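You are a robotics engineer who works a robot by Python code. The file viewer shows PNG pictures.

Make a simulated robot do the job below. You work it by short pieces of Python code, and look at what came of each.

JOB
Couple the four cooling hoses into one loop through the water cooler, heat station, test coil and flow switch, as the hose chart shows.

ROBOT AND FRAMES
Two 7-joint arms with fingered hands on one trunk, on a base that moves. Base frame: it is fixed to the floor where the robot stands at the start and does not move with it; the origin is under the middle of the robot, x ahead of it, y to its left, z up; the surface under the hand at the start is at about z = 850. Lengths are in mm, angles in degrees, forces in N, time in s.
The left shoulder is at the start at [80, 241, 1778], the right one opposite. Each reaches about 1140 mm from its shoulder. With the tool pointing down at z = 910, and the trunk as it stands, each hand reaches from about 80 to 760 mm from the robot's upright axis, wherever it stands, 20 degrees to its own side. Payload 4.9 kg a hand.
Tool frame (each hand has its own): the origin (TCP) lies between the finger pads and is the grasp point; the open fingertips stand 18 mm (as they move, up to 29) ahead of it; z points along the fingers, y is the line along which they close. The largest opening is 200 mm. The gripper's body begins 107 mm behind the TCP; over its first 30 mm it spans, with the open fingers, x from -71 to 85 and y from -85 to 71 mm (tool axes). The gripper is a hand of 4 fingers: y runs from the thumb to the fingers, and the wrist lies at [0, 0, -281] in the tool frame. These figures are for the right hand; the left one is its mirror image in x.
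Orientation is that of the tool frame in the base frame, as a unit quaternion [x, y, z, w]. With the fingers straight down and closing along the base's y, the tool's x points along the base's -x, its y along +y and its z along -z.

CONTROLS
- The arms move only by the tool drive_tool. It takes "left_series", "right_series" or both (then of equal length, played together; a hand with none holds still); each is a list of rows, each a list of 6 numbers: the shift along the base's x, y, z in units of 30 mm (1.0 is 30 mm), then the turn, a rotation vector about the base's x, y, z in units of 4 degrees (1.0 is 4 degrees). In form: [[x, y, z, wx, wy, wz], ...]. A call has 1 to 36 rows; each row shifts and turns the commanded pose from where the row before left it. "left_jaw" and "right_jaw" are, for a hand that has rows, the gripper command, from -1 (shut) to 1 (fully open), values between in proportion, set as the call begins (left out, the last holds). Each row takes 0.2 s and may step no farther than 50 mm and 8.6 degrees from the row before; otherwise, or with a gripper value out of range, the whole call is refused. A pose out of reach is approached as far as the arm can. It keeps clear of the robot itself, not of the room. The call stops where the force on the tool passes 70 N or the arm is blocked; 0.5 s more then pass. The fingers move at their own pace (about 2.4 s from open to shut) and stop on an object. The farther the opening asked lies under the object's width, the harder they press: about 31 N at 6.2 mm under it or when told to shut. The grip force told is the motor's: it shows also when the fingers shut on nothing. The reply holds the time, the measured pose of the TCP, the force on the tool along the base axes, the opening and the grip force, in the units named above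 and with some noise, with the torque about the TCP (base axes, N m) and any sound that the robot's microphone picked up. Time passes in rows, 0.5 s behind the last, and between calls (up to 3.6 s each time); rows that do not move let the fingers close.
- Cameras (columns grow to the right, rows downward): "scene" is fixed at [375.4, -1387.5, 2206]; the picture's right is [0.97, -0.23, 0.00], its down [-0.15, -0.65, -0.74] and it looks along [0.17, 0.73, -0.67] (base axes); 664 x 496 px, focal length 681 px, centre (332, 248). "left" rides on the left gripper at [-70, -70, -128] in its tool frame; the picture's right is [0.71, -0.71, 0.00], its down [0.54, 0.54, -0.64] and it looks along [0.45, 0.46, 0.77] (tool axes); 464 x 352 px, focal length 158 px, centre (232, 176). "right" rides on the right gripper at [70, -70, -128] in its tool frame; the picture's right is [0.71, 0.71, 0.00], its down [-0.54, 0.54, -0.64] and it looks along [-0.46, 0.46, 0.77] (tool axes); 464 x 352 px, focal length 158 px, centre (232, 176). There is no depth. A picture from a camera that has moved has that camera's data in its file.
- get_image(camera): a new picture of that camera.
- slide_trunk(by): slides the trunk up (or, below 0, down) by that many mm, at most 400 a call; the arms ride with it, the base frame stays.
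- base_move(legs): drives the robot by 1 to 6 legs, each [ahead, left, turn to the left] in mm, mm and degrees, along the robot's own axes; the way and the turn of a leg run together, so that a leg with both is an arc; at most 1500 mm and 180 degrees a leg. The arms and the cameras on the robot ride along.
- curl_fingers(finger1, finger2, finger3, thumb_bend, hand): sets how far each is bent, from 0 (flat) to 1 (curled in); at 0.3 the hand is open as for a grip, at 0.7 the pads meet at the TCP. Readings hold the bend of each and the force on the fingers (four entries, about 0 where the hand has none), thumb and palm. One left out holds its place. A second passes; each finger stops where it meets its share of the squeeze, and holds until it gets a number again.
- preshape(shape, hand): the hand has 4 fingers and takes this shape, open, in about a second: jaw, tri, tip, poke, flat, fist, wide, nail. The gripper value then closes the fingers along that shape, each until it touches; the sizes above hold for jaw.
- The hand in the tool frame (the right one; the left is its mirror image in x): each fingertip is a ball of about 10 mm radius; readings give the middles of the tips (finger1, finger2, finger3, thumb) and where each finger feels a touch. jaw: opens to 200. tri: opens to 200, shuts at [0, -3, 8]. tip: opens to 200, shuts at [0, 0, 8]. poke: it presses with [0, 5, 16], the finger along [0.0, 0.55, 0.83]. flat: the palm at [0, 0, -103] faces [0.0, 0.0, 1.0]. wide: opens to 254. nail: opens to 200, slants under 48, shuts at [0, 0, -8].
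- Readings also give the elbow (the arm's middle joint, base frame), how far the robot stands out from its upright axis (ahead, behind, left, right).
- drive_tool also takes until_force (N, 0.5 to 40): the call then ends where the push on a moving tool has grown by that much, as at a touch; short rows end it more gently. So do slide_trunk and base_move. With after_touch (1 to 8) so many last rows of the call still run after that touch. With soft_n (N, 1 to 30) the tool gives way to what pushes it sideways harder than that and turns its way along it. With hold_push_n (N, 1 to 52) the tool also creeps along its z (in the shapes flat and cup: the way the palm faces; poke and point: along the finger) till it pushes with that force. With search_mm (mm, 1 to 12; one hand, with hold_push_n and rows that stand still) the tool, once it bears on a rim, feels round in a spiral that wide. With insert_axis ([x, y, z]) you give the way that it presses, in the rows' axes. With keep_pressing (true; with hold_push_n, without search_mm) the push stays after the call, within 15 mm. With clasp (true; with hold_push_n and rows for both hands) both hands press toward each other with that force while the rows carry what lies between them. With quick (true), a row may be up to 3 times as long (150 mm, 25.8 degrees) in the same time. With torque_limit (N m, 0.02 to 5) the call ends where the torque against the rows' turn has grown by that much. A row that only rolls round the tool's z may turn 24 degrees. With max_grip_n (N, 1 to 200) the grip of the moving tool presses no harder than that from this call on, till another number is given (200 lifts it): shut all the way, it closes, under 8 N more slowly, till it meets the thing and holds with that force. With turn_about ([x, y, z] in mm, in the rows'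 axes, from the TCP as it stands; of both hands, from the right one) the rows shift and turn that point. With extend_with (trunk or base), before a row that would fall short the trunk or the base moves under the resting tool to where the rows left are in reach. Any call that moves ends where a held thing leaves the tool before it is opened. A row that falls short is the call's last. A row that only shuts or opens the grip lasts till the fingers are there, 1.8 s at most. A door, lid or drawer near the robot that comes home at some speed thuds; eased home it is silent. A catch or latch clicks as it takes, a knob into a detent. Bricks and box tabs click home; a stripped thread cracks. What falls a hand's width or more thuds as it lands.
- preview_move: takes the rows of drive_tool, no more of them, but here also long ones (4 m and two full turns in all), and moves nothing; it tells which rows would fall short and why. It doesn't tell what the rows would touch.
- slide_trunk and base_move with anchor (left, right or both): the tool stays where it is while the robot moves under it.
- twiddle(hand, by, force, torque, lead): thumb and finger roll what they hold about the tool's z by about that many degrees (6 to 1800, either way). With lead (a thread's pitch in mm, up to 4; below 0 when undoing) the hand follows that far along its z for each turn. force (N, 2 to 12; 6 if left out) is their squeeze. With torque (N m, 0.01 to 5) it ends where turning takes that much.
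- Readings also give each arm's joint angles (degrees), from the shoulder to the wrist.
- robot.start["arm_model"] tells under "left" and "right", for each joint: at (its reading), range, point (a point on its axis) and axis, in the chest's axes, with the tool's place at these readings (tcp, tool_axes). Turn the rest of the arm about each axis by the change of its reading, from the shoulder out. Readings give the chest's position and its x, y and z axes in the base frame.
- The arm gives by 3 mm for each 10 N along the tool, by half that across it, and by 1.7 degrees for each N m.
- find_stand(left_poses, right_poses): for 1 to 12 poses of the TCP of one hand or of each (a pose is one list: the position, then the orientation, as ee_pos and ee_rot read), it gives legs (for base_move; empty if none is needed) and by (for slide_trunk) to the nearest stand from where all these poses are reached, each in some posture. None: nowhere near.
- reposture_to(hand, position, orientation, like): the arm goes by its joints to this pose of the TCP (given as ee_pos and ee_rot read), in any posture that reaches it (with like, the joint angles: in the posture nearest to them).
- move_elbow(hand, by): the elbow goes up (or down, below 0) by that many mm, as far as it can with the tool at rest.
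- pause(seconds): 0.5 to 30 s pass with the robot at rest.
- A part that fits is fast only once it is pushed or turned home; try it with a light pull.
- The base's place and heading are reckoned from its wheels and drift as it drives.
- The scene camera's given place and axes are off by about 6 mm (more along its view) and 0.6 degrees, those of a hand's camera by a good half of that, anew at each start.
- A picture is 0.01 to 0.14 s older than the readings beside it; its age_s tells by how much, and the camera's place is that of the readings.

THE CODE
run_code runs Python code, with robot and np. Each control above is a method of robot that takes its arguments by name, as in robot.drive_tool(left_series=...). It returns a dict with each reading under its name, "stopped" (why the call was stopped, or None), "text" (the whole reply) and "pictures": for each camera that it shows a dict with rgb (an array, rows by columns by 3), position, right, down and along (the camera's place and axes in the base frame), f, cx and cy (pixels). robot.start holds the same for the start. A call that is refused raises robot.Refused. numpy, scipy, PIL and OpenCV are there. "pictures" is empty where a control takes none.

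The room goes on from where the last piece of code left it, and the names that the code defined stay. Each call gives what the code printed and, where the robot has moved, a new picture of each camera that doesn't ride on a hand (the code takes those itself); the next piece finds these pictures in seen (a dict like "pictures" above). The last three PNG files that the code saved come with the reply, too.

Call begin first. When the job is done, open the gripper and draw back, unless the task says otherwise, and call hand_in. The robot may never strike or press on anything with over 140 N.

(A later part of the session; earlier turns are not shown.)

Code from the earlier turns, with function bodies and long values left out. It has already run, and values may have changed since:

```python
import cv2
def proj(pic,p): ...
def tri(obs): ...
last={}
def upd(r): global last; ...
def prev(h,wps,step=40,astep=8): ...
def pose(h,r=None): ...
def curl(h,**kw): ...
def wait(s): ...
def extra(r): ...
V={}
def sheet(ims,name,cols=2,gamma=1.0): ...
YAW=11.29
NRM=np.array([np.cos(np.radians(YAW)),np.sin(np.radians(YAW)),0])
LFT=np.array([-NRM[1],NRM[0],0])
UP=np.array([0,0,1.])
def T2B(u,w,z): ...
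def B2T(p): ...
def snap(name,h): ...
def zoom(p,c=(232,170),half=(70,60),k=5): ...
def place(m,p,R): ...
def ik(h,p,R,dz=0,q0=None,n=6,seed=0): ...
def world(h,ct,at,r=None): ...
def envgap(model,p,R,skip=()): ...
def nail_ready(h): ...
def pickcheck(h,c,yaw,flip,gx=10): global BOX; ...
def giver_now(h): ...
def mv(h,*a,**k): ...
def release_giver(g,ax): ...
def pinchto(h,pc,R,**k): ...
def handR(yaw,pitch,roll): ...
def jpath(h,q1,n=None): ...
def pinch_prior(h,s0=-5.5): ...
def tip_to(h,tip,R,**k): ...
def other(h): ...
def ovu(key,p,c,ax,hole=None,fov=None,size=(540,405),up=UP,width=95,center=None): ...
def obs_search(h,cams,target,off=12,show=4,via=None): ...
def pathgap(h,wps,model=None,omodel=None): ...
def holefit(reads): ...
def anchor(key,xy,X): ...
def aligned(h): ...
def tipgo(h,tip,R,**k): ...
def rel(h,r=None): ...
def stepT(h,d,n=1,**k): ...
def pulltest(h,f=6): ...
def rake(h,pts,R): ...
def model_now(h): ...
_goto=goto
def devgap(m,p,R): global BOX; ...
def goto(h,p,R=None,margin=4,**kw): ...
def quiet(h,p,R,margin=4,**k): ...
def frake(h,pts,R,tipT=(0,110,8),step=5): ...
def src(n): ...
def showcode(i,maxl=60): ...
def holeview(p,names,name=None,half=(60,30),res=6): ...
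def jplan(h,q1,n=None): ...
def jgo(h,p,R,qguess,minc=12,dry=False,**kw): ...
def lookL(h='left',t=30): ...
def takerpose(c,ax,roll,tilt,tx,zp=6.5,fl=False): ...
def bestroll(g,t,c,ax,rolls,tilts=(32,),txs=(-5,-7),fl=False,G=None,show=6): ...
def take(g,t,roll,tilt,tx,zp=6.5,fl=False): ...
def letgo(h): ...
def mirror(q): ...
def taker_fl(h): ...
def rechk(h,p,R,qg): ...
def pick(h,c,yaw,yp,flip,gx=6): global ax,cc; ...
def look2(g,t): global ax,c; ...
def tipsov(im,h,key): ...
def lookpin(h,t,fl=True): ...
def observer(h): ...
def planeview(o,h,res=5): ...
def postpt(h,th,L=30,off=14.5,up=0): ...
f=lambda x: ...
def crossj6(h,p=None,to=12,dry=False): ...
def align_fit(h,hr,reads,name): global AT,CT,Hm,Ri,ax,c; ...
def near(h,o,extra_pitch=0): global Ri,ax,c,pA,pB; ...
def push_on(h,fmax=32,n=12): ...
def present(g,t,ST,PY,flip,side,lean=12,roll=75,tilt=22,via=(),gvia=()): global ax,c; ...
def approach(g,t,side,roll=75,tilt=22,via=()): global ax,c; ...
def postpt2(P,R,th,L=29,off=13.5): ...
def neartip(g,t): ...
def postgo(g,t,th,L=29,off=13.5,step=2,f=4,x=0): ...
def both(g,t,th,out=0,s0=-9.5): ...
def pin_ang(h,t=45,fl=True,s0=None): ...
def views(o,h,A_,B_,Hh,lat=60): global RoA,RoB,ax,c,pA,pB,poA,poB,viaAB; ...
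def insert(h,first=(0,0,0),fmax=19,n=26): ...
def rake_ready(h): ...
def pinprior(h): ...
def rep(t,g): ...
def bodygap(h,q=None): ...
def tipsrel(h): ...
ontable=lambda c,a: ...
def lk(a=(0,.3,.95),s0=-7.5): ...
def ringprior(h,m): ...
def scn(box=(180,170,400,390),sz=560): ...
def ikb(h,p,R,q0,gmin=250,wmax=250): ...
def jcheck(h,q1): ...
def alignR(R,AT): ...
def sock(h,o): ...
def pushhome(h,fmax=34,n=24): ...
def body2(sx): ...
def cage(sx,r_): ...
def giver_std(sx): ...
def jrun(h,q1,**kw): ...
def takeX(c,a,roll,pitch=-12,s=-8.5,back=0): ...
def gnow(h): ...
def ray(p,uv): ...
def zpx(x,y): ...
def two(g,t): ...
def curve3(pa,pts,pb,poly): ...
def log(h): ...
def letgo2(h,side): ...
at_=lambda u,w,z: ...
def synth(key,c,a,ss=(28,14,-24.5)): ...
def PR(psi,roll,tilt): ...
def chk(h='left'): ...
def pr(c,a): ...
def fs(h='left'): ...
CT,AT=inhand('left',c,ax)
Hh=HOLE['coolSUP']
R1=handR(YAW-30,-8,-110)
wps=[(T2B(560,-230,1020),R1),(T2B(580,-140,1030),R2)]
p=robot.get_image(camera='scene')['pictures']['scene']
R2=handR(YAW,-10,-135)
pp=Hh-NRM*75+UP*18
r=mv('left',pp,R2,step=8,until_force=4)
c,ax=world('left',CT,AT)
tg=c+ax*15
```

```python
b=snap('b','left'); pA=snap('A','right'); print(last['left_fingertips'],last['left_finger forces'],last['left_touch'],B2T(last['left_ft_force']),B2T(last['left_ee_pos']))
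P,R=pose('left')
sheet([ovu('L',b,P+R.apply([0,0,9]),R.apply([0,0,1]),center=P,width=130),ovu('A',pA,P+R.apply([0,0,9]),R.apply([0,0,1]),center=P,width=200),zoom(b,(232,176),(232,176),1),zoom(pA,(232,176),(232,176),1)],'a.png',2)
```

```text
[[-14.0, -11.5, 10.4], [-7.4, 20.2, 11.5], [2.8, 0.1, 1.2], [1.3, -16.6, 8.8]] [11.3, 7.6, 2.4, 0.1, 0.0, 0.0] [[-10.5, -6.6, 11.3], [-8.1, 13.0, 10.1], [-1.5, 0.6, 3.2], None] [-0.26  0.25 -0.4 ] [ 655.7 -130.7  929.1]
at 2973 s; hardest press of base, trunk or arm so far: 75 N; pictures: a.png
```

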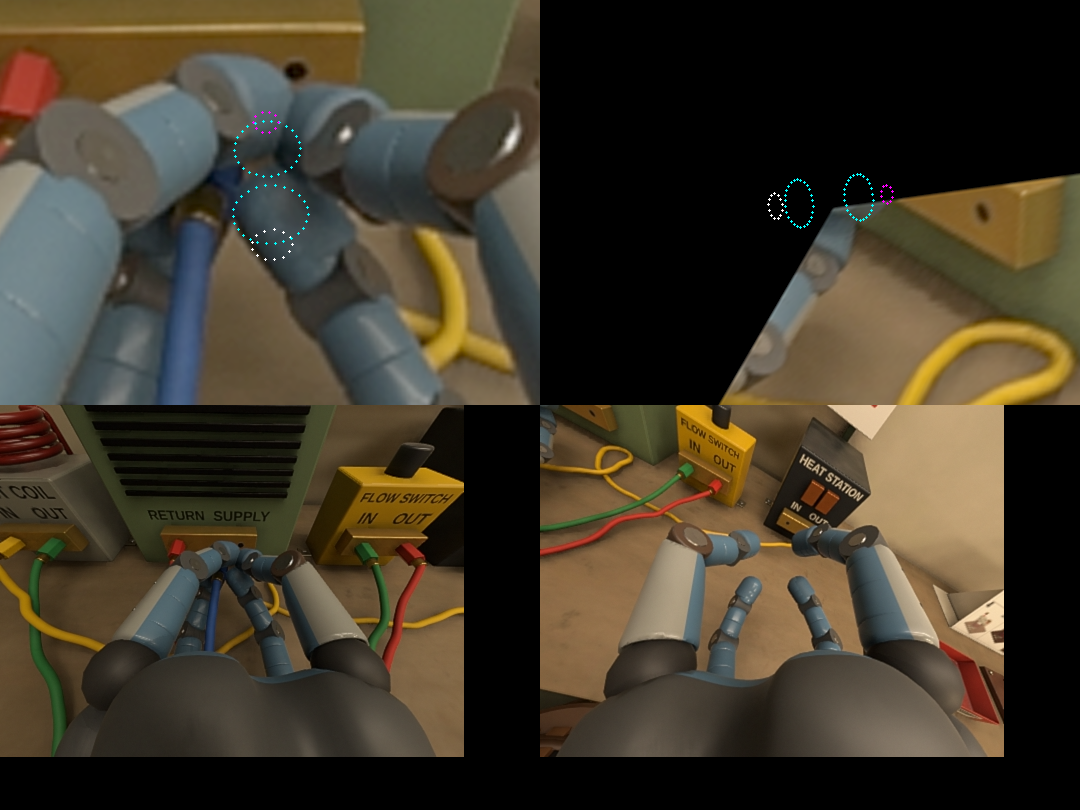

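```python
curl('left',finger3=0.695); fs(); print(last['left_fingertips'])
b=snap('b','left'); P,R=pose('left')
p=robot.get_image(camera='scene')['pictures']['scene']; pA=snap('A','right')
sheet([ovu('L',b,P+R.apply([0,0,9]),R.apply([0,0,1]),center=P,width=130),zoom(p,(260,300),(90,68),3)],'a.png',2)
```

```text
[0.67, 0.65, 0.69, 0.68] [11.8, 7.4, 0.1, 0.1] [-14.0, 14.3, 20.0, -16.6] [[-9.5, -7.9, 11.2], [-8.3, 13.3, 10.2], None, None]
[[-14.0, -11.5, 10.4], [-5.4, 20.0, 11.1], [14.3, 0.0, 6.2], [1.3, -16.6, 8.8]]
at 2978 s; hardest press of base, trunk or arm so far: 75 N; pictures: scene, a.png
```

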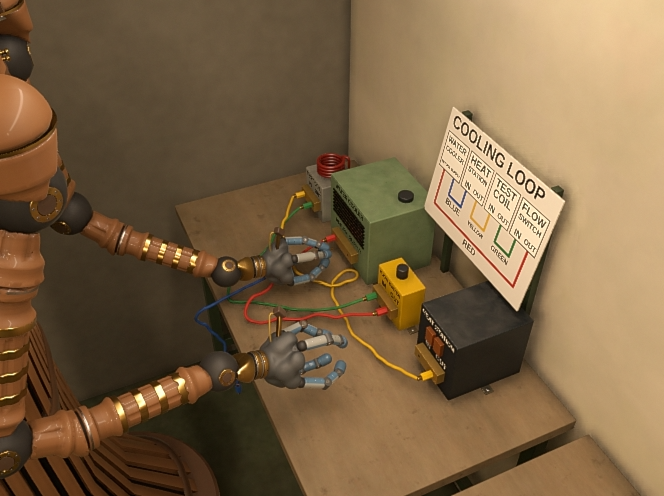

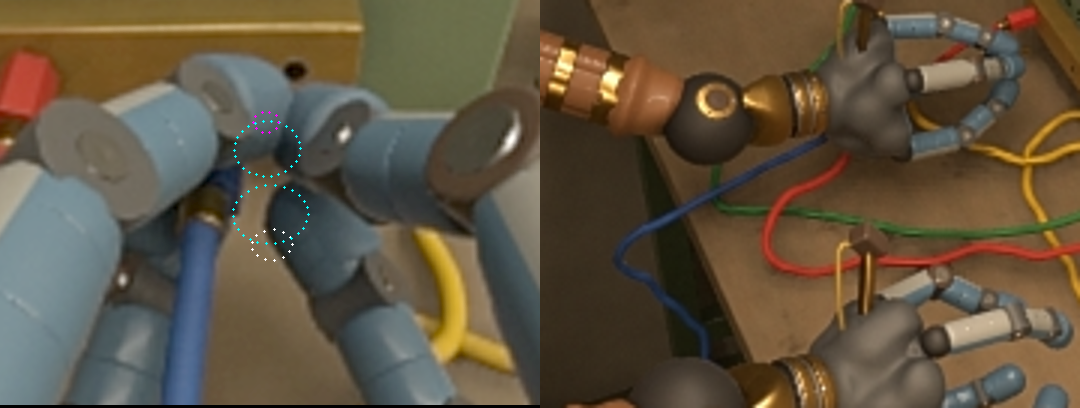

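```python
Rv=handR(YAW+60,-28,135); pv=T2B(250,-390,880); via=(T2B(340,-500,1000),handR(YAW+30,-25,125))
print(prev('right',[via,(pv,Rv)])); M=place(model_now('left'),*pose('left')); print(pathgap('right',[via,(pv,Rv)],None,M))
q=np.array(last['right_joint angles'])
for p_,R_ in (via,(pv,Rv),(T2B(280,-120,680),Rv)):
    o=ik('right',p_,R_,q0=q)[0]; q=o[2]; print(o[:4],bodygap('right',q)[0])
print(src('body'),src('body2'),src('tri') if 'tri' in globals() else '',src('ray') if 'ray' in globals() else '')
```

```text
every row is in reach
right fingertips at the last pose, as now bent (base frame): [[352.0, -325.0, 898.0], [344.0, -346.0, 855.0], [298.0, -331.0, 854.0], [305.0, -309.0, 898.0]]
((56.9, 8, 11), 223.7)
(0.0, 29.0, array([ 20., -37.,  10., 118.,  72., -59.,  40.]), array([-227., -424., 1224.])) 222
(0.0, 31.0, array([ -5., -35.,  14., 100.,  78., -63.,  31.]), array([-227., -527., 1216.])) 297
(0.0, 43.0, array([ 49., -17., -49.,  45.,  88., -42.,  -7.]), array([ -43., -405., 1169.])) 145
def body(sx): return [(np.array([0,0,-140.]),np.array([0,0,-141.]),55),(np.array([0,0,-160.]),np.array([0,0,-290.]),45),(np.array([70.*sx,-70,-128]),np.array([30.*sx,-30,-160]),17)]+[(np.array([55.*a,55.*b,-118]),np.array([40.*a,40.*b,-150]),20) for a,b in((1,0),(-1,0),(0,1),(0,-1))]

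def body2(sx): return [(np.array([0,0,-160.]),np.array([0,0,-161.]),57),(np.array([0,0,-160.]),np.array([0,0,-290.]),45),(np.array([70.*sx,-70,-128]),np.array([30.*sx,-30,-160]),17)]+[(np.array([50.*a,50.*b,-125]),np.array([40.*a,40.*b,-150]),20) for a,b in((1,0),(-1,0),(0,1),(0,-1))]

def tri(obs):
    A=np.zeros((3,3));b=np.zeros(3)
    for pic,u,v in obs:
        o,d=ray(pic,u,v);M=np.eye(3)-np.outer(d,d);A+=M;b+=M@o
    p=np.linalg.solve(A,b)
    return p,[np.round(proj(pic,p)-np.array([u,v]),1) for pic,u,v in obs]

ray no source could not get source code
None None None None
at 2978 s; hardest press of base, trunk or arm so far: 75 N; pictures: scene
```

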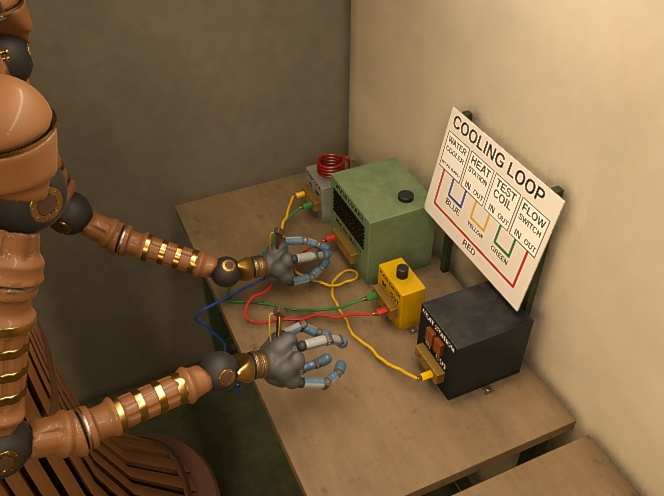

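```python
r=mv('right',*via); print(r['right_joint angles'],bodygap('right')[0]); fs()
r=mv('right',pv,Rv,step=20,until_force=None) if False else mv('right',pv,Rv,step=20); print(r['right_joint angles'],bodygap('right')[0],B2T(r['right_elbow'])); fs()
V['h0']=snap('h0','right'); V['s0']=snap('s0','scene'); print(B2T(V['h0']['position']))
sheet([zoom(V['h0'],(232,176),(232,176),2)],'a.png',1,0.6)
sheet([zoom(V['s0'],(240,330),(130,130),4)],'b.png',1,0.6)
```

```text
[-54.1, -56.8, 23.6, 118.0, 7.5, -0.4, 138.7] 416
[0.67, 0.65, 0.69, 0.68] [11.8, 7.4, 0.1, 0.0] [-14.0, 13.9, 20.0, -16.6] [[-9.9, -8.1, 11.2], [-7.6, 12.1, 10.1], None, None]
[-81.3, -53.9, 17.9, 100.0, 6.1, 13.8, 146.0] 399 [ -45.8  -838.26 1308.8 ]
[0.67, 0.65, 0.69, 0.68] [11.8, 7.4, 0.0, 0.0] [-14.0, 13.9, 20.0, -16.6] [[-9.8, -8.9, 11.3], [-8.0, 12.7, 10.1], None, None]
[ 213.96 -447.48 1023.35]
at 2982 s; hardest press of base, trunk or arm so far: 75 N; pictures: scene, a.png, b.png
```

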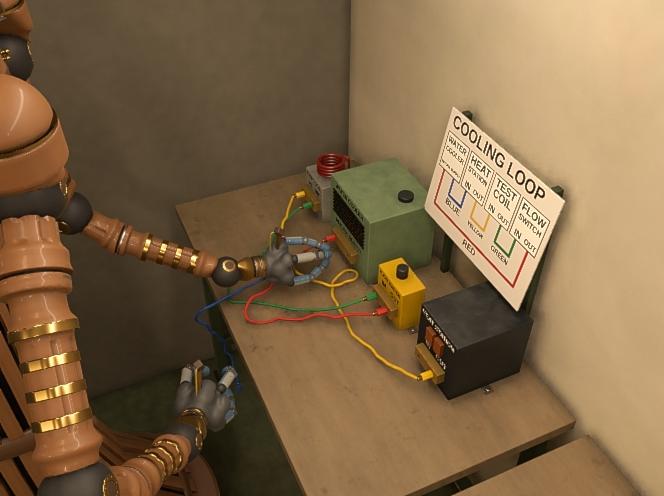

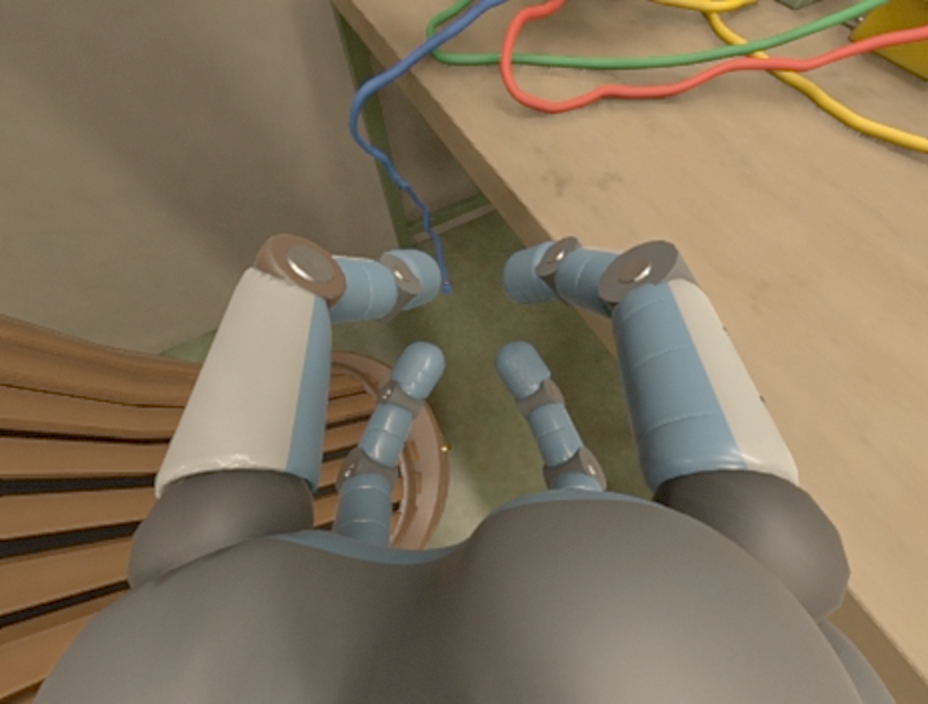

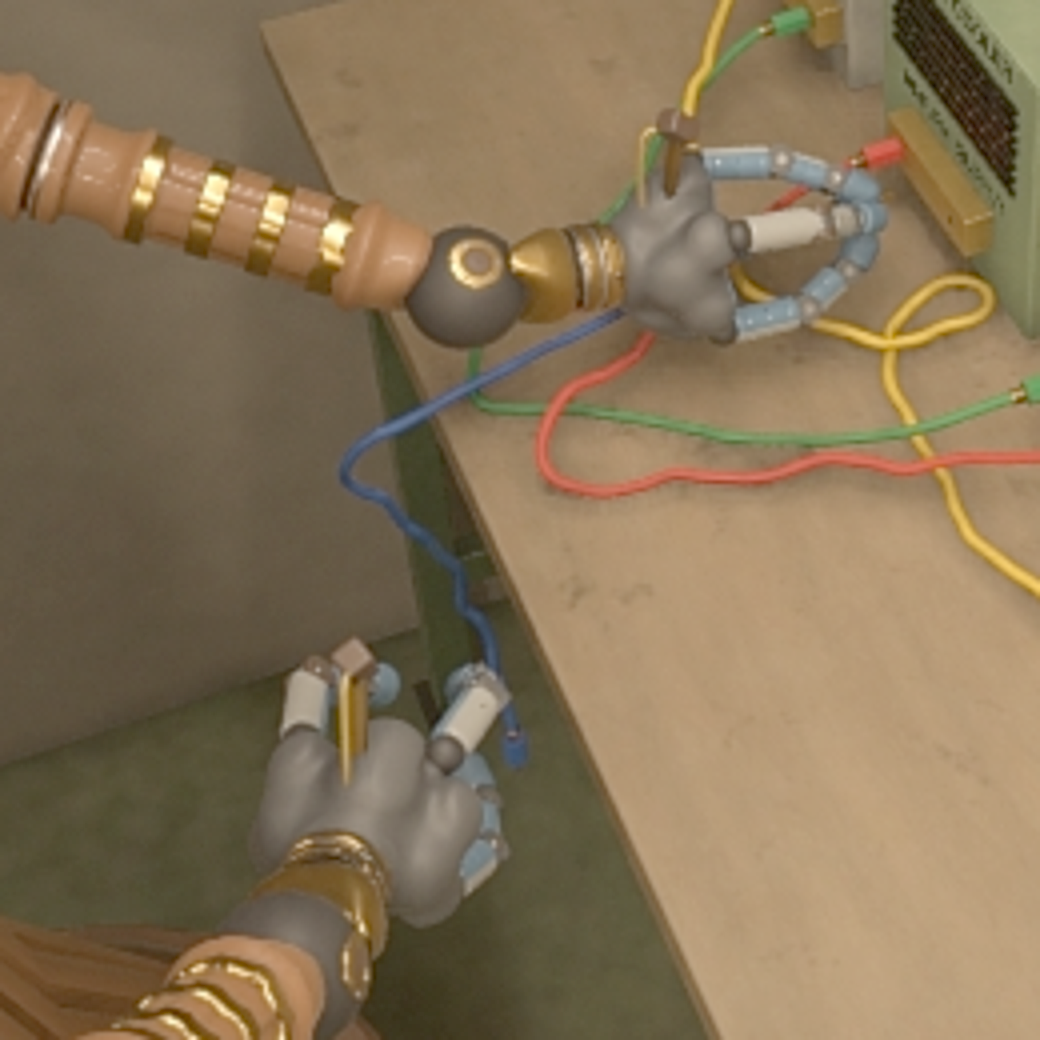

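```python
for (sx,sy),(hx,hy) in (((432,408),(397,72)),((345,475),(354,120)),((380,497),(383,158)),((458,570),(425,207)),((464,610),(427,227)),((515,748),(447,289))):
    p_,e=tri([(V['s0'],110+sx/4,200+sy/4),(V['h0'],hx/2,hy/2)]); print(np.round(B2T(p_)),e)
Rv2=handR(YAW+60,-15,135); pv2=T2B(215,-260,770)
print(prev('right',[(pv2,Rv2)]),pathgap('right',[(pv2,Rv2)],None,place(model_now('left'),*pose('left'))))
o=ikb('right',pv2,Rv2,np.array(last['right_joint angles'])); print(o,bodygap('right',o[1]))
```

```text
[349. -85. 838.] [array([-1. , -0.2]), array([1.5, 0.5])]
[ 281. -118.  831.] [array([0.7, 0. ]), array([-1., -0.])]
[308. -86. 764.] [array([1. , 0.2]), array([-1.2, -0.2])]
[ 348. -104.  686.] [array([-0., -0.]), array([0.1, 0. ])]
[ 346. -109.  651.] [array([-0.4, -0.7]), array([0.5, 0.7])]
[ 370. -107.  467.] [array([0., 0.]), array([ 0., -0.])]
every row is in reach
right fingertips at the last pose, as now bent (base frame): [[288.0, -208.0, 791.0], [283.0, -220.0, 744.0], [237.0, -205.0, 744.0], [241.0, -192.0, 792.0]] ((66.8, 2, 11), 200.3)
(0.0, array([-75.2, -28.8,  10.9,  65.9,   4.6,  37. , 137.5])) (281, array([  36., -420., -412.]), array([ 157., -233., -762.]))
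at 2983 s; hardest press of base, trunk or arm so far: 75 N; pictures: scene
```

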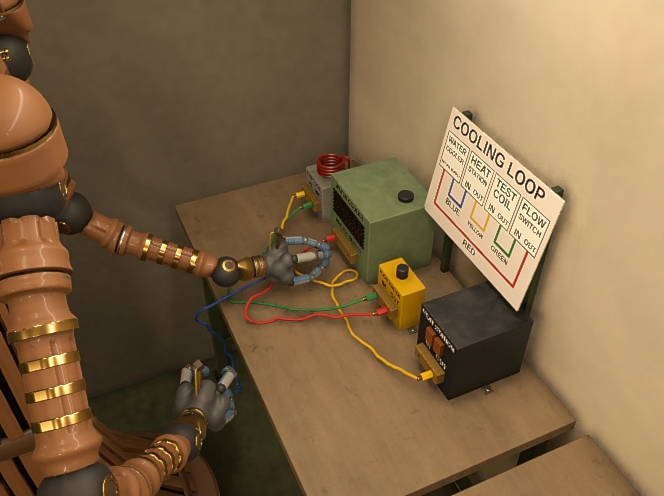

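```python
r=mv('right',pv2,Rv2,step=15); print(r['right_joint angles'],bodygap('right')[0],B2T(r['right_elbow']),B2T(r['chest position'])); fs()
curl('right',finger1=.55,finger2=.55,finger3=.55,thumb_bend=.55)
V['h1']=snap('h1','right'); V['s1']=snap('s1','scene'); print(B2T(V['h1']['position']))
sheet([zoom(V['h1'],(232,176),(232,176),2)],'a.png',1,0.6)
```

```text
[-74.0, -29.2, 10.3, 66.3, 2.9, 37.2, 138.3] 281 [ -42.54 -676.36 1195.6 ] [ -69.9  -257.19 1605.  ]
[0.67, 0.65, 0.69, 0.68] [11.7, 7.4, 0.0, 0.1] [-14.0, 13.9, 20.0, -16.6] [[-10.2, -7.5, 10.4], [-8.6, 12.8, 10.3], None, None]
[ 161.94 -342.85  895.42]
at 2987 s; hardest press of base, trunk or arm so far: 75 N; pictures: scene, a.png
```

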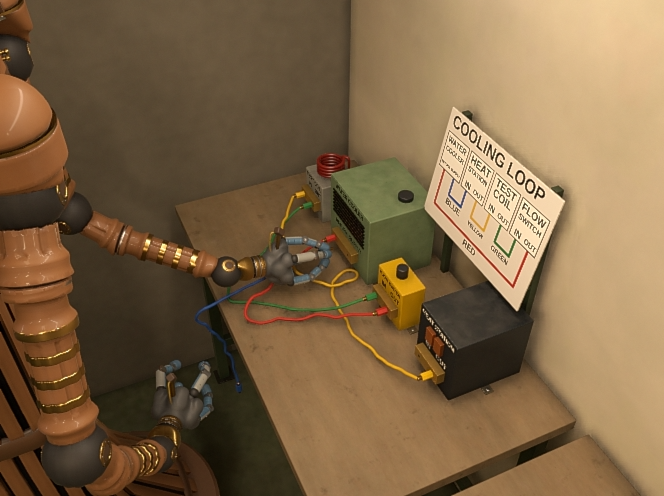

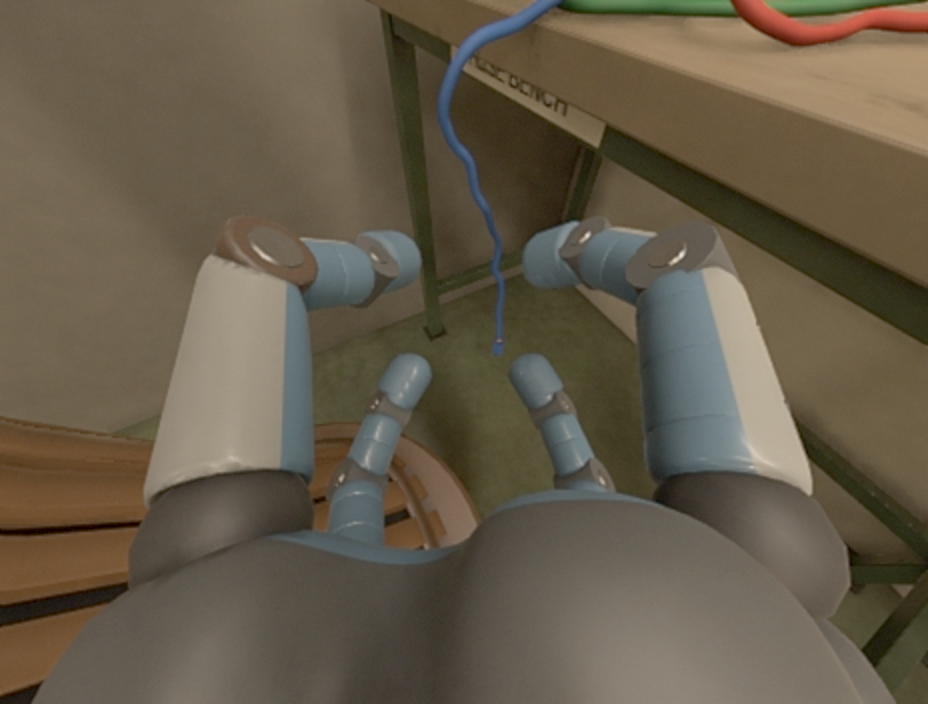

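```python
from scipy import ndimage as ndi
def bluemask(p):
    a=np.asarray(p['rgb']).astype(float); r_,g_,b_=a[...,0],a[...,1],a[...,2]
    return (b_>1.3*g_)&(b_>1.5*r_)&(b_>30)
def bluedist(p):
    m=bluemask(p); return ndi.distance_transform_edt(~m)-ndi.distance_transform_edt(m)
def trace(p,pts,others,rng=(120,700)):
    D=[bluedist(q) for q in others]; out=[]
    for u,v in pts:
        o,d=ray(p,u,v); best=[]
        for t in np.arange(*rng,2.):
            x=o+d*t; e=0
            for q,Dq in zip(others,D):
                a,b=proj(q,x); e+=ndi.map_coordinates(Dq,[[b],[a]],order=1,mode='constant',cval=50)[0]
            best.append((e,t))
        e,t=min(best); out.append(o+d*t); print((u,v),np.round(B2T(out[-1])),round(e,1))
    return np.array(out)
m=bluemask(V['h1']); pts=[(float(np.round(np.mean(np.where(m[v,205:262])[0])+205+.5,1)),v+.5) for v in range(30,180,10) if m[v,205:262].any()]
HP=trace(V['h1'],pts,[V['h0'],V['s0']])
sheet([np.dstack([bluemask(V[k])*255]*3).astype(np.uint8) for k in ('h0','h1')],'a.png',2)
```

```text
(229.5, 30.5) [301. -90. 831.] -3.5
(225.0, 40.5) [298. -82. 819.] -2.4
(222.0, 50.5) [ 281. -105.  815.] -1.5
(222.5, 60.5) [285. -98. 801.] -1.7
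(226.5, 70.5) [295. -91. 783.] -2.3
(234.5, 80.5) [308. -94. 766.] -2.6
(237.0, 90.5) [314. -93. 747.] -2.1
(240.5, 100.5) [325. -90. 724.] -2.2
(245.0, 110.5) [341. -85. 695.] 3.4
(249.0, 120.5) [350. -92. 670.] -1.0
(248.0, 130.5) [349. -93. 643.] -1.2
(250.5, 140.5) [364. -89. 601.] -1.9
(250.0, 150.5) [367. -88. 560.] -1.9
(250.0, 160.5) [371. -90. 515.] 3.6
at 2987 s; hardest press of base, trunk or arm so far: 75 N; pictures: a.png
```

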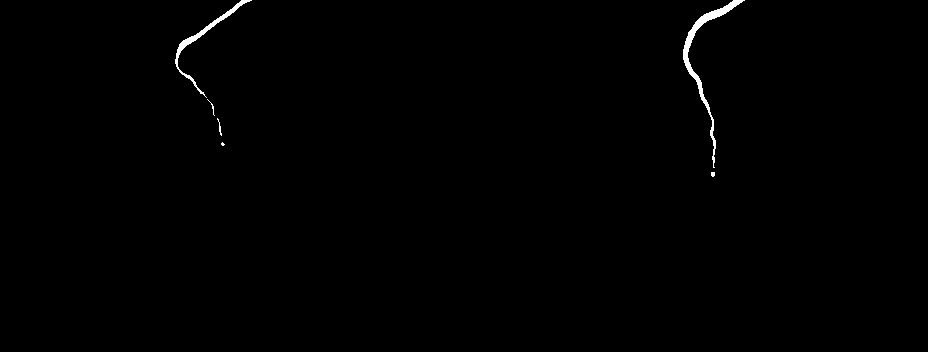

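```python
ax0=T2B(-68,-147,0)
for u,v in ((27,295),(45,345),(75,390),(115,417),(170,428)):
    o,d=ray(V['s0'],u,v); t=((ax0-o)[:2]@d[:2])/(d[:2]@d[:2]); x=o+d*t; print('skirt r',round(np.linalg.norm((x-ax0)[:2])),'z',round(x[2]))
P,R=pose('left'); o=ik('left',P,R,dz=-120,q0=np.array(last['left_joint angles']))[0]; print(o[:4])
r=upd(robot.slide_trunk(by=-120,anchor='both')); print(r['stopped'],B2T(r['chest position']),B2T(r['left_ee_pos']),B2T(r['right_ee_pos']),bodygap('left')[0],bodygap('right')[0],B2T(r['left_elbow'])); fs()
Rg=handR(YAW+60,-12,135); tgt=T2B(350,-92,662); pg=tgt+Rg.apply([0,0,2])
print(prev('right',[(pg-Rg.apply([0,0,90]),Rg),(pg,Rg)]))
o=ikb('right',pg,Rg,np.array(last['right_joint angles'])); print(o,bodygap('right',o[1]))
```

```text
skirt r 20 z 1104
skirt r 26 z 936
skirt r 1 z 740
skirt r 69 z 571
skirt r 205 z 451
(0.0, 50.0, array([-35.,  -9.,  17.,  96., 114.,  20.,  27.]), array([  -8.,    6., 1038.]))
None [ -70.49 -258.09 1488.5 ] [ 655.11 -130.58  930.1 ] [ 213.46 -260.33  771.3 ] 344 282 [  33.72   87.19 1050.8 ]
[0.67, 0.65, 0.69, 0.68] [11.8, 7.5, 0.1, 0.0] [-14.0, 13.9, 20.0, -16.6] [[-10.9, -6.8, 11.0], [-7.9, 13.2, 9.4], None, None]
every row is in reach
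right fingertips at the last pose, as now bent (base frame): [[399.0, -17.0, 691.0], [394.0, -30.0, 626.0], [331.0, -8.0, 626.0], [336.0, 5.0, 691.0]]
(0.1, array([-82.7,  -4.6,  35. ,  48.8, -24.5,  35.5, 155.1])) (246, array([  98., -249., -448.]), array([ 287.,  -64., -768.]))
at 2989 s; hardest press of base, trunk or arm so far: 75 N; pictures: scene
```

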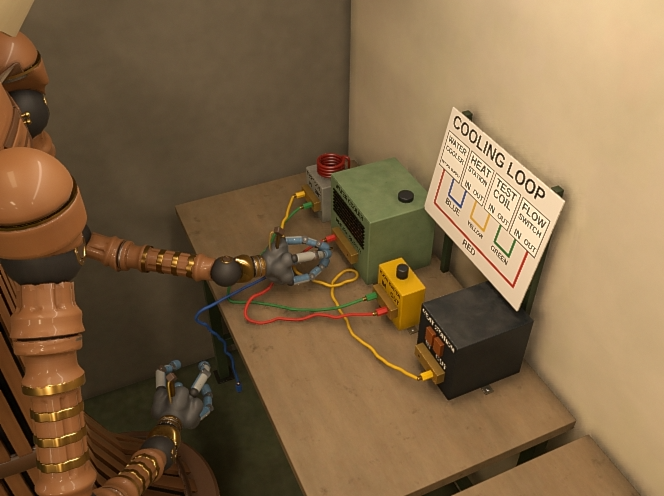

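```python
r=mv('right',pg-Rg.apply([0,0,80]),Rg,step=12,until_force=5); print(r['stopped'],r['right_joint angles'],bodygap('right')[0],B2T(r['right_elbow'])); fs(); wait(.5)
V['h2']=snap('h2','right'); print(B2T(V['h2']['position']))
m=bluemask(V['h2']); pts=[(float(np.round(np.mean(np.where(m[v,205:262])[0])+205+.5,1)),v+.5) for v in range(60,150,8) if m[v,205:262].any()]
HP=trace(V['h2'],pts,[V['h1'],V['h0'],snap('s1','scene')],rng=(100,400))
sheet([zoom(V['h2'],(232,176),(232,176),2)],'a.png',1,0.6)
```

```text
None [-84.5, -18.3, 23.8, 62.4, -1.3, 32.5, 143.2] 275 [   7.49 -607.11 1053.1 ]
[0.67, 0.65, 0.69, 0.68] [11.8, 7.4, 0.0, 0.0] [-14.0, 13.9, 20.0, -16.6] [[-10.7, -8.0, 11.7], [-7.8, 12.6, 10.2], None, None]
[ 255.31 -246.45  796.05]
(206.0, 68.5) [317. -95. 744.] -1.7
(207.5, 76.5) [319. -91. 736.] -4.4
(209.5, 84.5) [323. -84. 726.] -4.8
(215.5, 92.5) [329. -85. 717.] -4.5
(220.5, 100.5) [333. -87. 708.] -4.2
(224.5, 108.5) [338. -88. 698.] -1.4
(228.0, 116.5) [343. -86. 685.] -1.9
(233.0, 124.5) [348. -91. 675.] -2.9
(235.0, 132.5) [352. -91. 660.] -2.8
(235.0, 140.5) [352. -91. 647.] -1.2
(233.5, 148.5) [354. -84. 625.] 1.7
at 2997 s; hardest press of base, trunk or arm so far: 75 N; pictures: scene, a.png
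```

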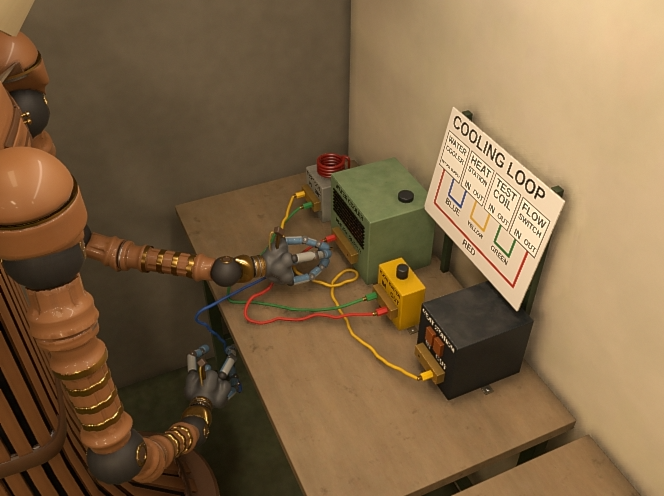

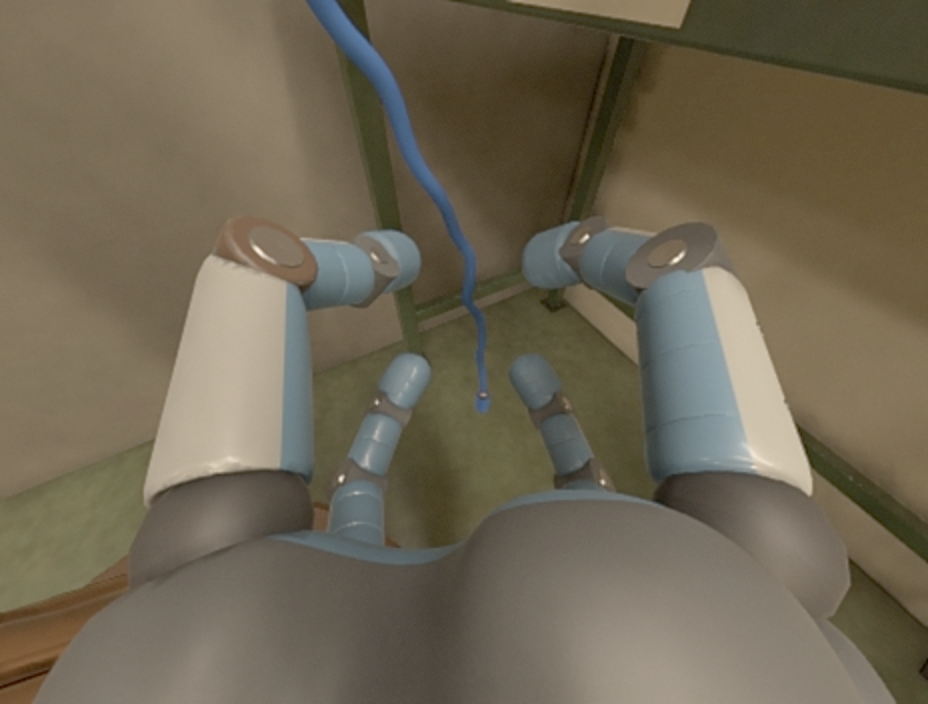

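```python
tgt=T2B(351,-90,660); pg=tgt-Rg.apply([0,0,4])
r=quiet('right',pg,Rg,step=6,until_force=4); print(r['stopped'],B2T(r['right_ee_pos']),bodygap('right')[0]); wait(.5)
V['h3']=snap('h3','right')
m=bluemask(V['h3']); pts=[(float(np.round(np.mean(np.where(m[v,215:250])[0])+215+.5,1)),v+.5) for v in range(130,180,8) if m[v,215:250].any()]
HP=trace(V['h3'],pts,[V['h2'],V['h1']],rng=(100,300)); P,R=pose('right'); print(np.round(R.inv().apply(HP-P),1))
sheet([zoom(V['h3'],(232,176),(232,176),2)],'a.png',1,0.6)
```

```text
None [350.96 -92.6  660.7 ] 255
(218.5, 130.5) [340. -81. 700.] -4.3
(221.5, 138.5) [341. -84. 693.] -3.2
(226.0, 146.5) [344. -85. 684.] -3.5
(233.0, 154.5) [353. -83. 667.] -4.2
(236.5, 162.5) [379. -48. 609.] -2.7
(235.0, 170.5) [357. -81. 638.] -4.0
(233.0, 178.5) [351. -86. 632.] -4.0
[[ 16.5 -39.   -3.1]
 [ 13.3 -32.5  -3.9]
 [  9.5 -23.6  -1.7]
 [  3.7  -8.5   8.2]
 [-26.2  29.5  62.6]
 [-14.3  13.2  17.8]
 [-21.1  16.7  11.8]]
at 3001 s; hardest press of base, trunk or arm so far: 75 N; pictures: scene, a.png
```

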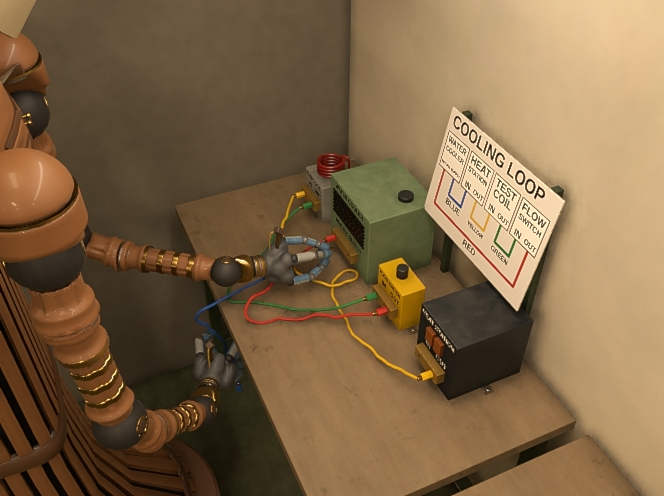

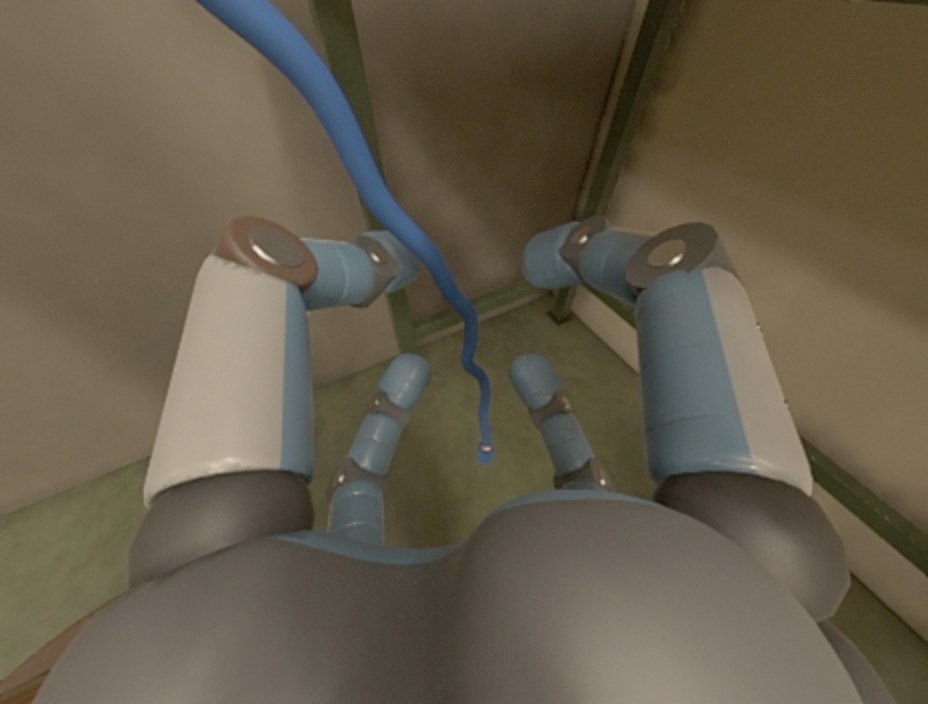

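```python
r=quiet('right',P+R.apply([0,0,9]),R,step=4,until_force=4); print(r['stopped'])
for b_ in (0.64,0.675,0.70):
    curl('right',finger1=b_,finger2=b_,finger3=b_,thumb_bend=b_-.005); fs('right')
V['h3']=snap('h3','right'); fs()
sheet([zoom(V['h3'],(232,150),(135,101),4)],'a.png',1,0.6)
```

```text
None
[0.63, 0.63, 0.63, 0.63] [0.1, 0.0, 0.1, 0.1] [27.2, -27.8, 26.9, -26.5] None
[0.67, 0.66, 0.67, 0.67] [0.0, 0.1, 0.0, 0.0] [17.9, -17.5, 19.1, -18.3] None
[0.67, 0.66, 0.66, 0.69] [0.0, 0.1, 0.0, 0.1] [13.4, -16.2, 15.7, -15.0] None
[0.67, 0.65, 0.69, 0.68] [11.8, 7.5, 0.1, 0.0] [-14.0, 13.9, 20.0, -16.6] [[-9.7, -7.7, 11.2], [-7.8, 12.8, 10.2], None, None]
at 3005 s; hardest press of base, trunk or arm so far: 75 N; pictures: scene, a.png
```

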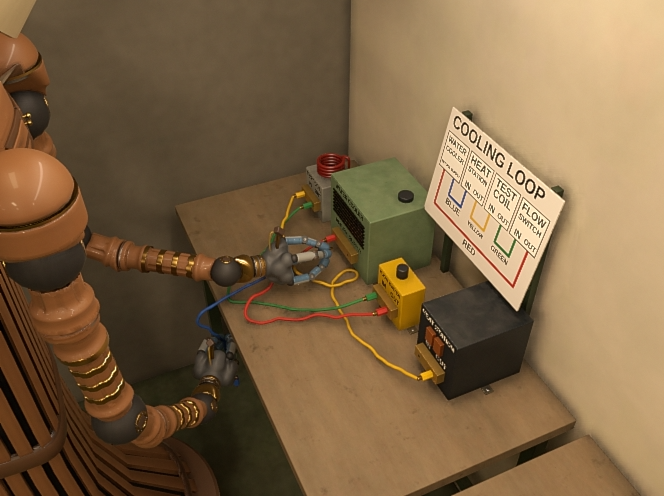

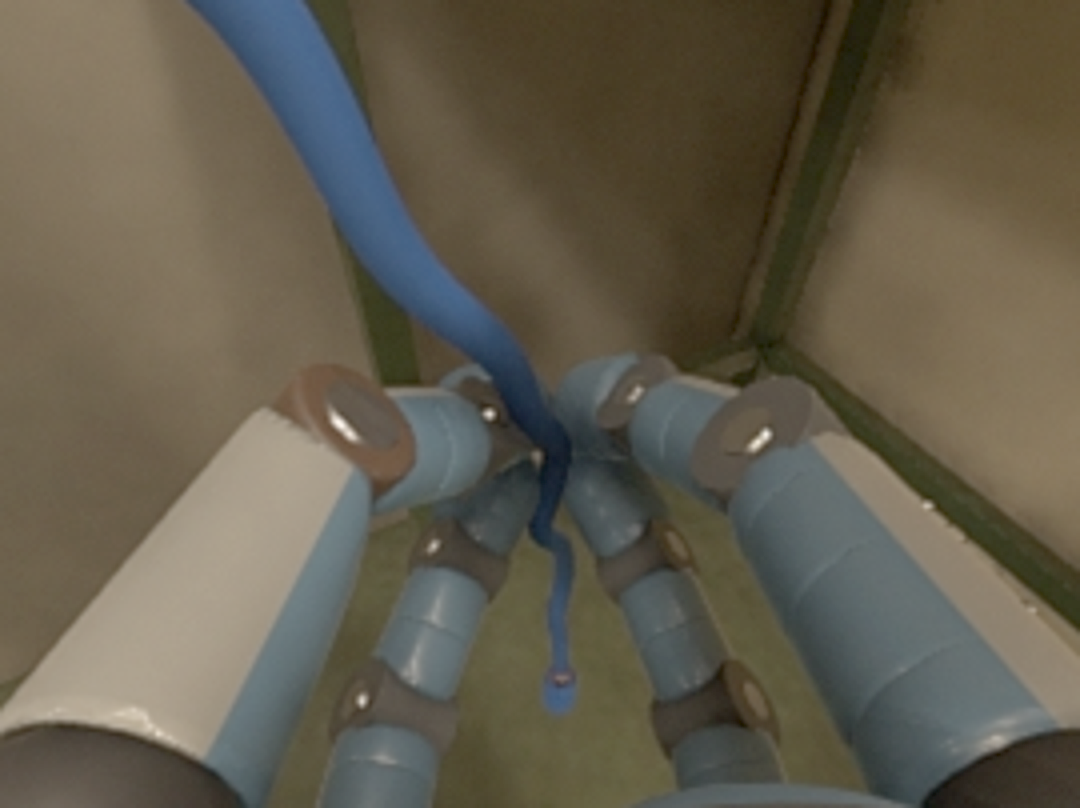

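```python
curl('right',finger1=.635,finger2=.635,finger3=.635,thumb_bend=.635)
P,R=pose('right'); r=quiet('right',P-R.apply([0,0,10]),R,step=4); wait(.5)
for b_ in (0.675,0.70):
    curl('right',finger1=b_,finger2=b_,finger3=b_,thumb_bend=b_-.005); fs('right')
V['h3']=snap('h3','right'); fs()
sheet([zoom(V['h3'],(232,150),(135,101),4)],'a.png',1,0.6)
```

```text
[0.67, 0.66, 0.67, 0.67] [0.1, 0.0, 0.1, 0.1] [16.8, -18.0, 18.8, -17.7] None
[0.67, 0.65, 0.66, 0.69] [0.0, 0.0, 0.0, 0.0] [14.9, -16.9, 18.2, -15.1] None
[0.67, 0.65, 0.69, 0.68] [11.8, 7.5, 0.1, 0.0] [-14.0, 13.9, 20.0, -16.6] [[-10.3, -7.8, 11.6], [-8.8, 13.1, 10.4], None, None]
at 3011 s; hardest press of base, trunk or arm so far: 75 N; pictures: scene, a.png
```

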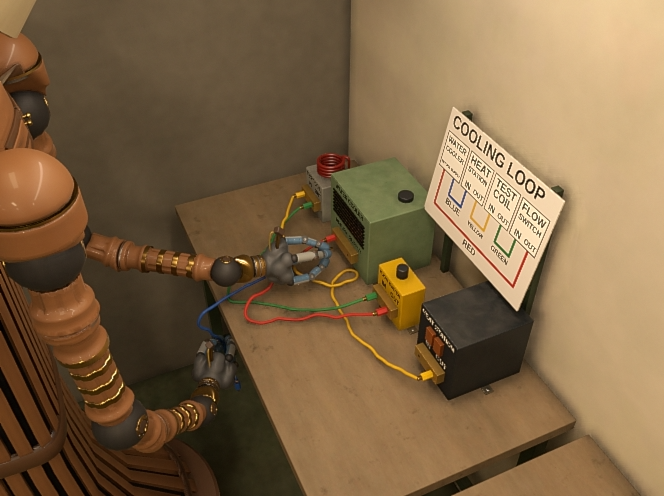

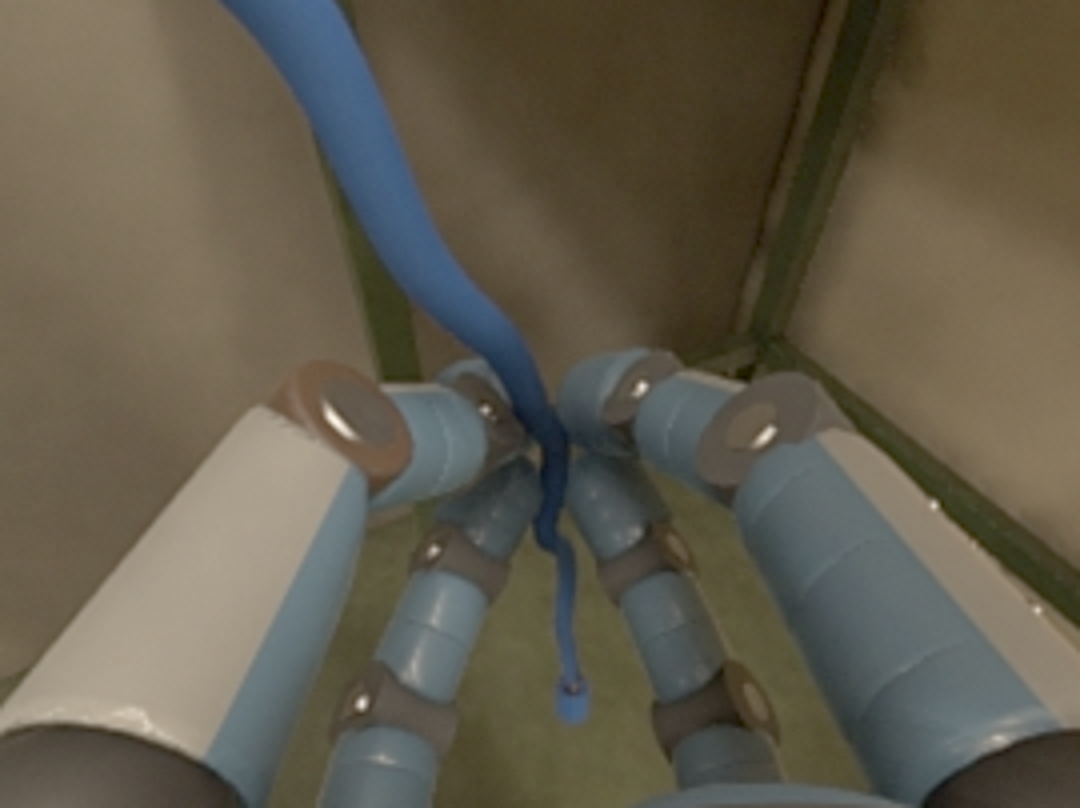

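```python
curl('right',finger1=.635,finger2=.635,finger3=.635,thumb_bend=.635)
P,R=pose('right'); r=quiet('right',P-R.apply([0,0,8]),R,step=4); wait(.5); V['h4']=snap('h4','right')
m=bluemask(V['h4']); pts=[(float(np.round(np.mean(np.where(m[v,215:250])[0])+215+.5,1)),v+.5) for v in range(130,180,6) if m[v,215:250].any()]
HP=trace(V['h4'],pts,[V['h2'],V['h1']],rng=(100,220)); P,R=pose('right'); print(np.round(R.inv().apply(HP-P),1))
for b_ in (0.665,0.685,0.70):
    curl('right',finger1=b_,finger2=b_,finger3=b_,thumb_bend=b_-.005); fs('right')
V['h3']=snap('h3','right'); fs()
sheet([zoom(V['h4'],(232,150),(67,50),4),zoom(V['h3'],(232,150),(67,50),4)],'a.png',2,0.6)
```

```text
(221.5, 130.5) [341. -81. 695.] -3.9
(225.0, 136.5) [345. -80. 686.] -3.5
(228.0, 142.5) [347. -82. 679.] -3.4
[[ 14.1 -35.    7.5]
 [ 10.2 -27.1  12.6]
 [  7.2 -20.3  13.7]]
[0.66, 0.66, 0.66, 0.66] [0.0, 0.0, 0.0, 0.0] [20.4, -19.7, 20.2, -19.6] None
[0.66, 0.66, 0.68, 0.68] [0.0, 0.0, 0.0, 0.0] [18.2, -15.3, 16.9, -16.8] None
[0.66, 0.67, 0.69, 0.69] [0.0, 0.0, 0.0, 0.1] [17.2, -12.4, 14.4, -17.2] None
[0.67, 0.65, 0.69, 0.68] [11.7, 7.5, 0.0, 0.0] [-14.0, 13.9, 20.0, -16.6] [[-11.0, -8.2, 11.3], [-7.7, 12.2, 9.4], None, None]
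at 3018 s; hardest press of base, trunk or arm so far: 75 N; pictures: scene, a.png
```

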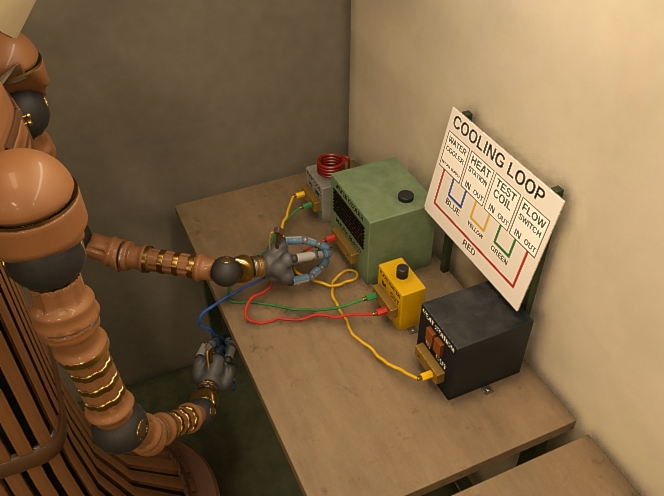

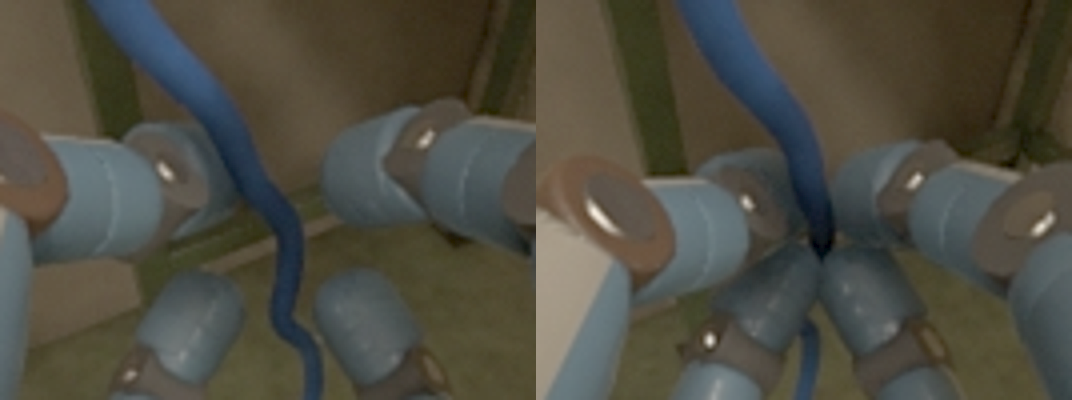

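```python
wps=[(T2B(290,-200,680),handR(YAW+60,-18,135)),(T2B(250,-280,770),handR(YAW+60,-28,135)),(T2B(250,-310,880),handR(YAW+60,-38,135))]
print(prev('right',wps),pathgap('right',wps[1:],None,place(model_now('left'),*pose('left'))))
ims=[]
for p_,R_ in wps:
    r=_goto('right',p_,R_,step=12); print(r['stopped'],B2T(r['right_ee_pos']),r['right_joint angles'],bodygap('right')[0],B2T(r['left_ft_force'])); fs()
    ims.append(zoom(snap('h3','right'),(232,130),(170,127),1))
    if r['stopped']: break
sheet([cv2.resize(i,None,fx=1.5,fy=1.5) for i in ims],'a.png',2,0.6)
```

```text
every row is in reach
right fingertips at the last pose, as now bent (base frame): [[323.0, -244.0, 882.0], [315.0, -257.0, 865.0], [298.0, -251.0, 868.0], [299.0, -237.0, 884.0]] ((-11.5, 0, 11), 148.8)
None [ 290.13 -200.17  680.1 ] [-79.1, -26.0, 18.5, 73.9, -3.5, 23.3, 146.2] 284 [ 0.45  0.73 -0.7 ]
[0.67, 0.65, 0.69, 0.68] [12.1, 7.6, 0.0, 0.0] [-14.0, 13.9, 18.4, -16.6] [[-10.2, -8.1, 10.9], [-7.4, 11.8, 9.7], None, None]
None [ 249.13 -280.4   770.2 ] [-77.9, -45.1, 15.1, 104.3, -0.2, 1.1, 147.1] 306 [ 0.73 -0.45 -0.2 ]
[0.67, 0.65, 0.69, 0.68] [12.6, 7.4, 0.1, 0.0] [-14.0, 13.9, 19.5, -16.6] [[-9.8, -7.8, 9.1], [-7.7, 12.6, 9.9], None, None]
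None [ 249.82 -310.11  879.6 ] [-80.9, -55.2, 20.0, 128.0, 10.3, -23.3, 143.3] 320 [-0.37 -0.33  0.1 ]
[0.67, 0.65, 0.69, 0.68] [12.7, 7.6, 0.0, 0.0] [-14.0, 13.9, 20.0, -16.6] [[-9.7, -7.9, 9.8], [-9.7, 12.9, 9.4], None, None]
at 3028 s; hardest press of base, trunk or arm so far: 75 N; pictures: scene, a.png
```

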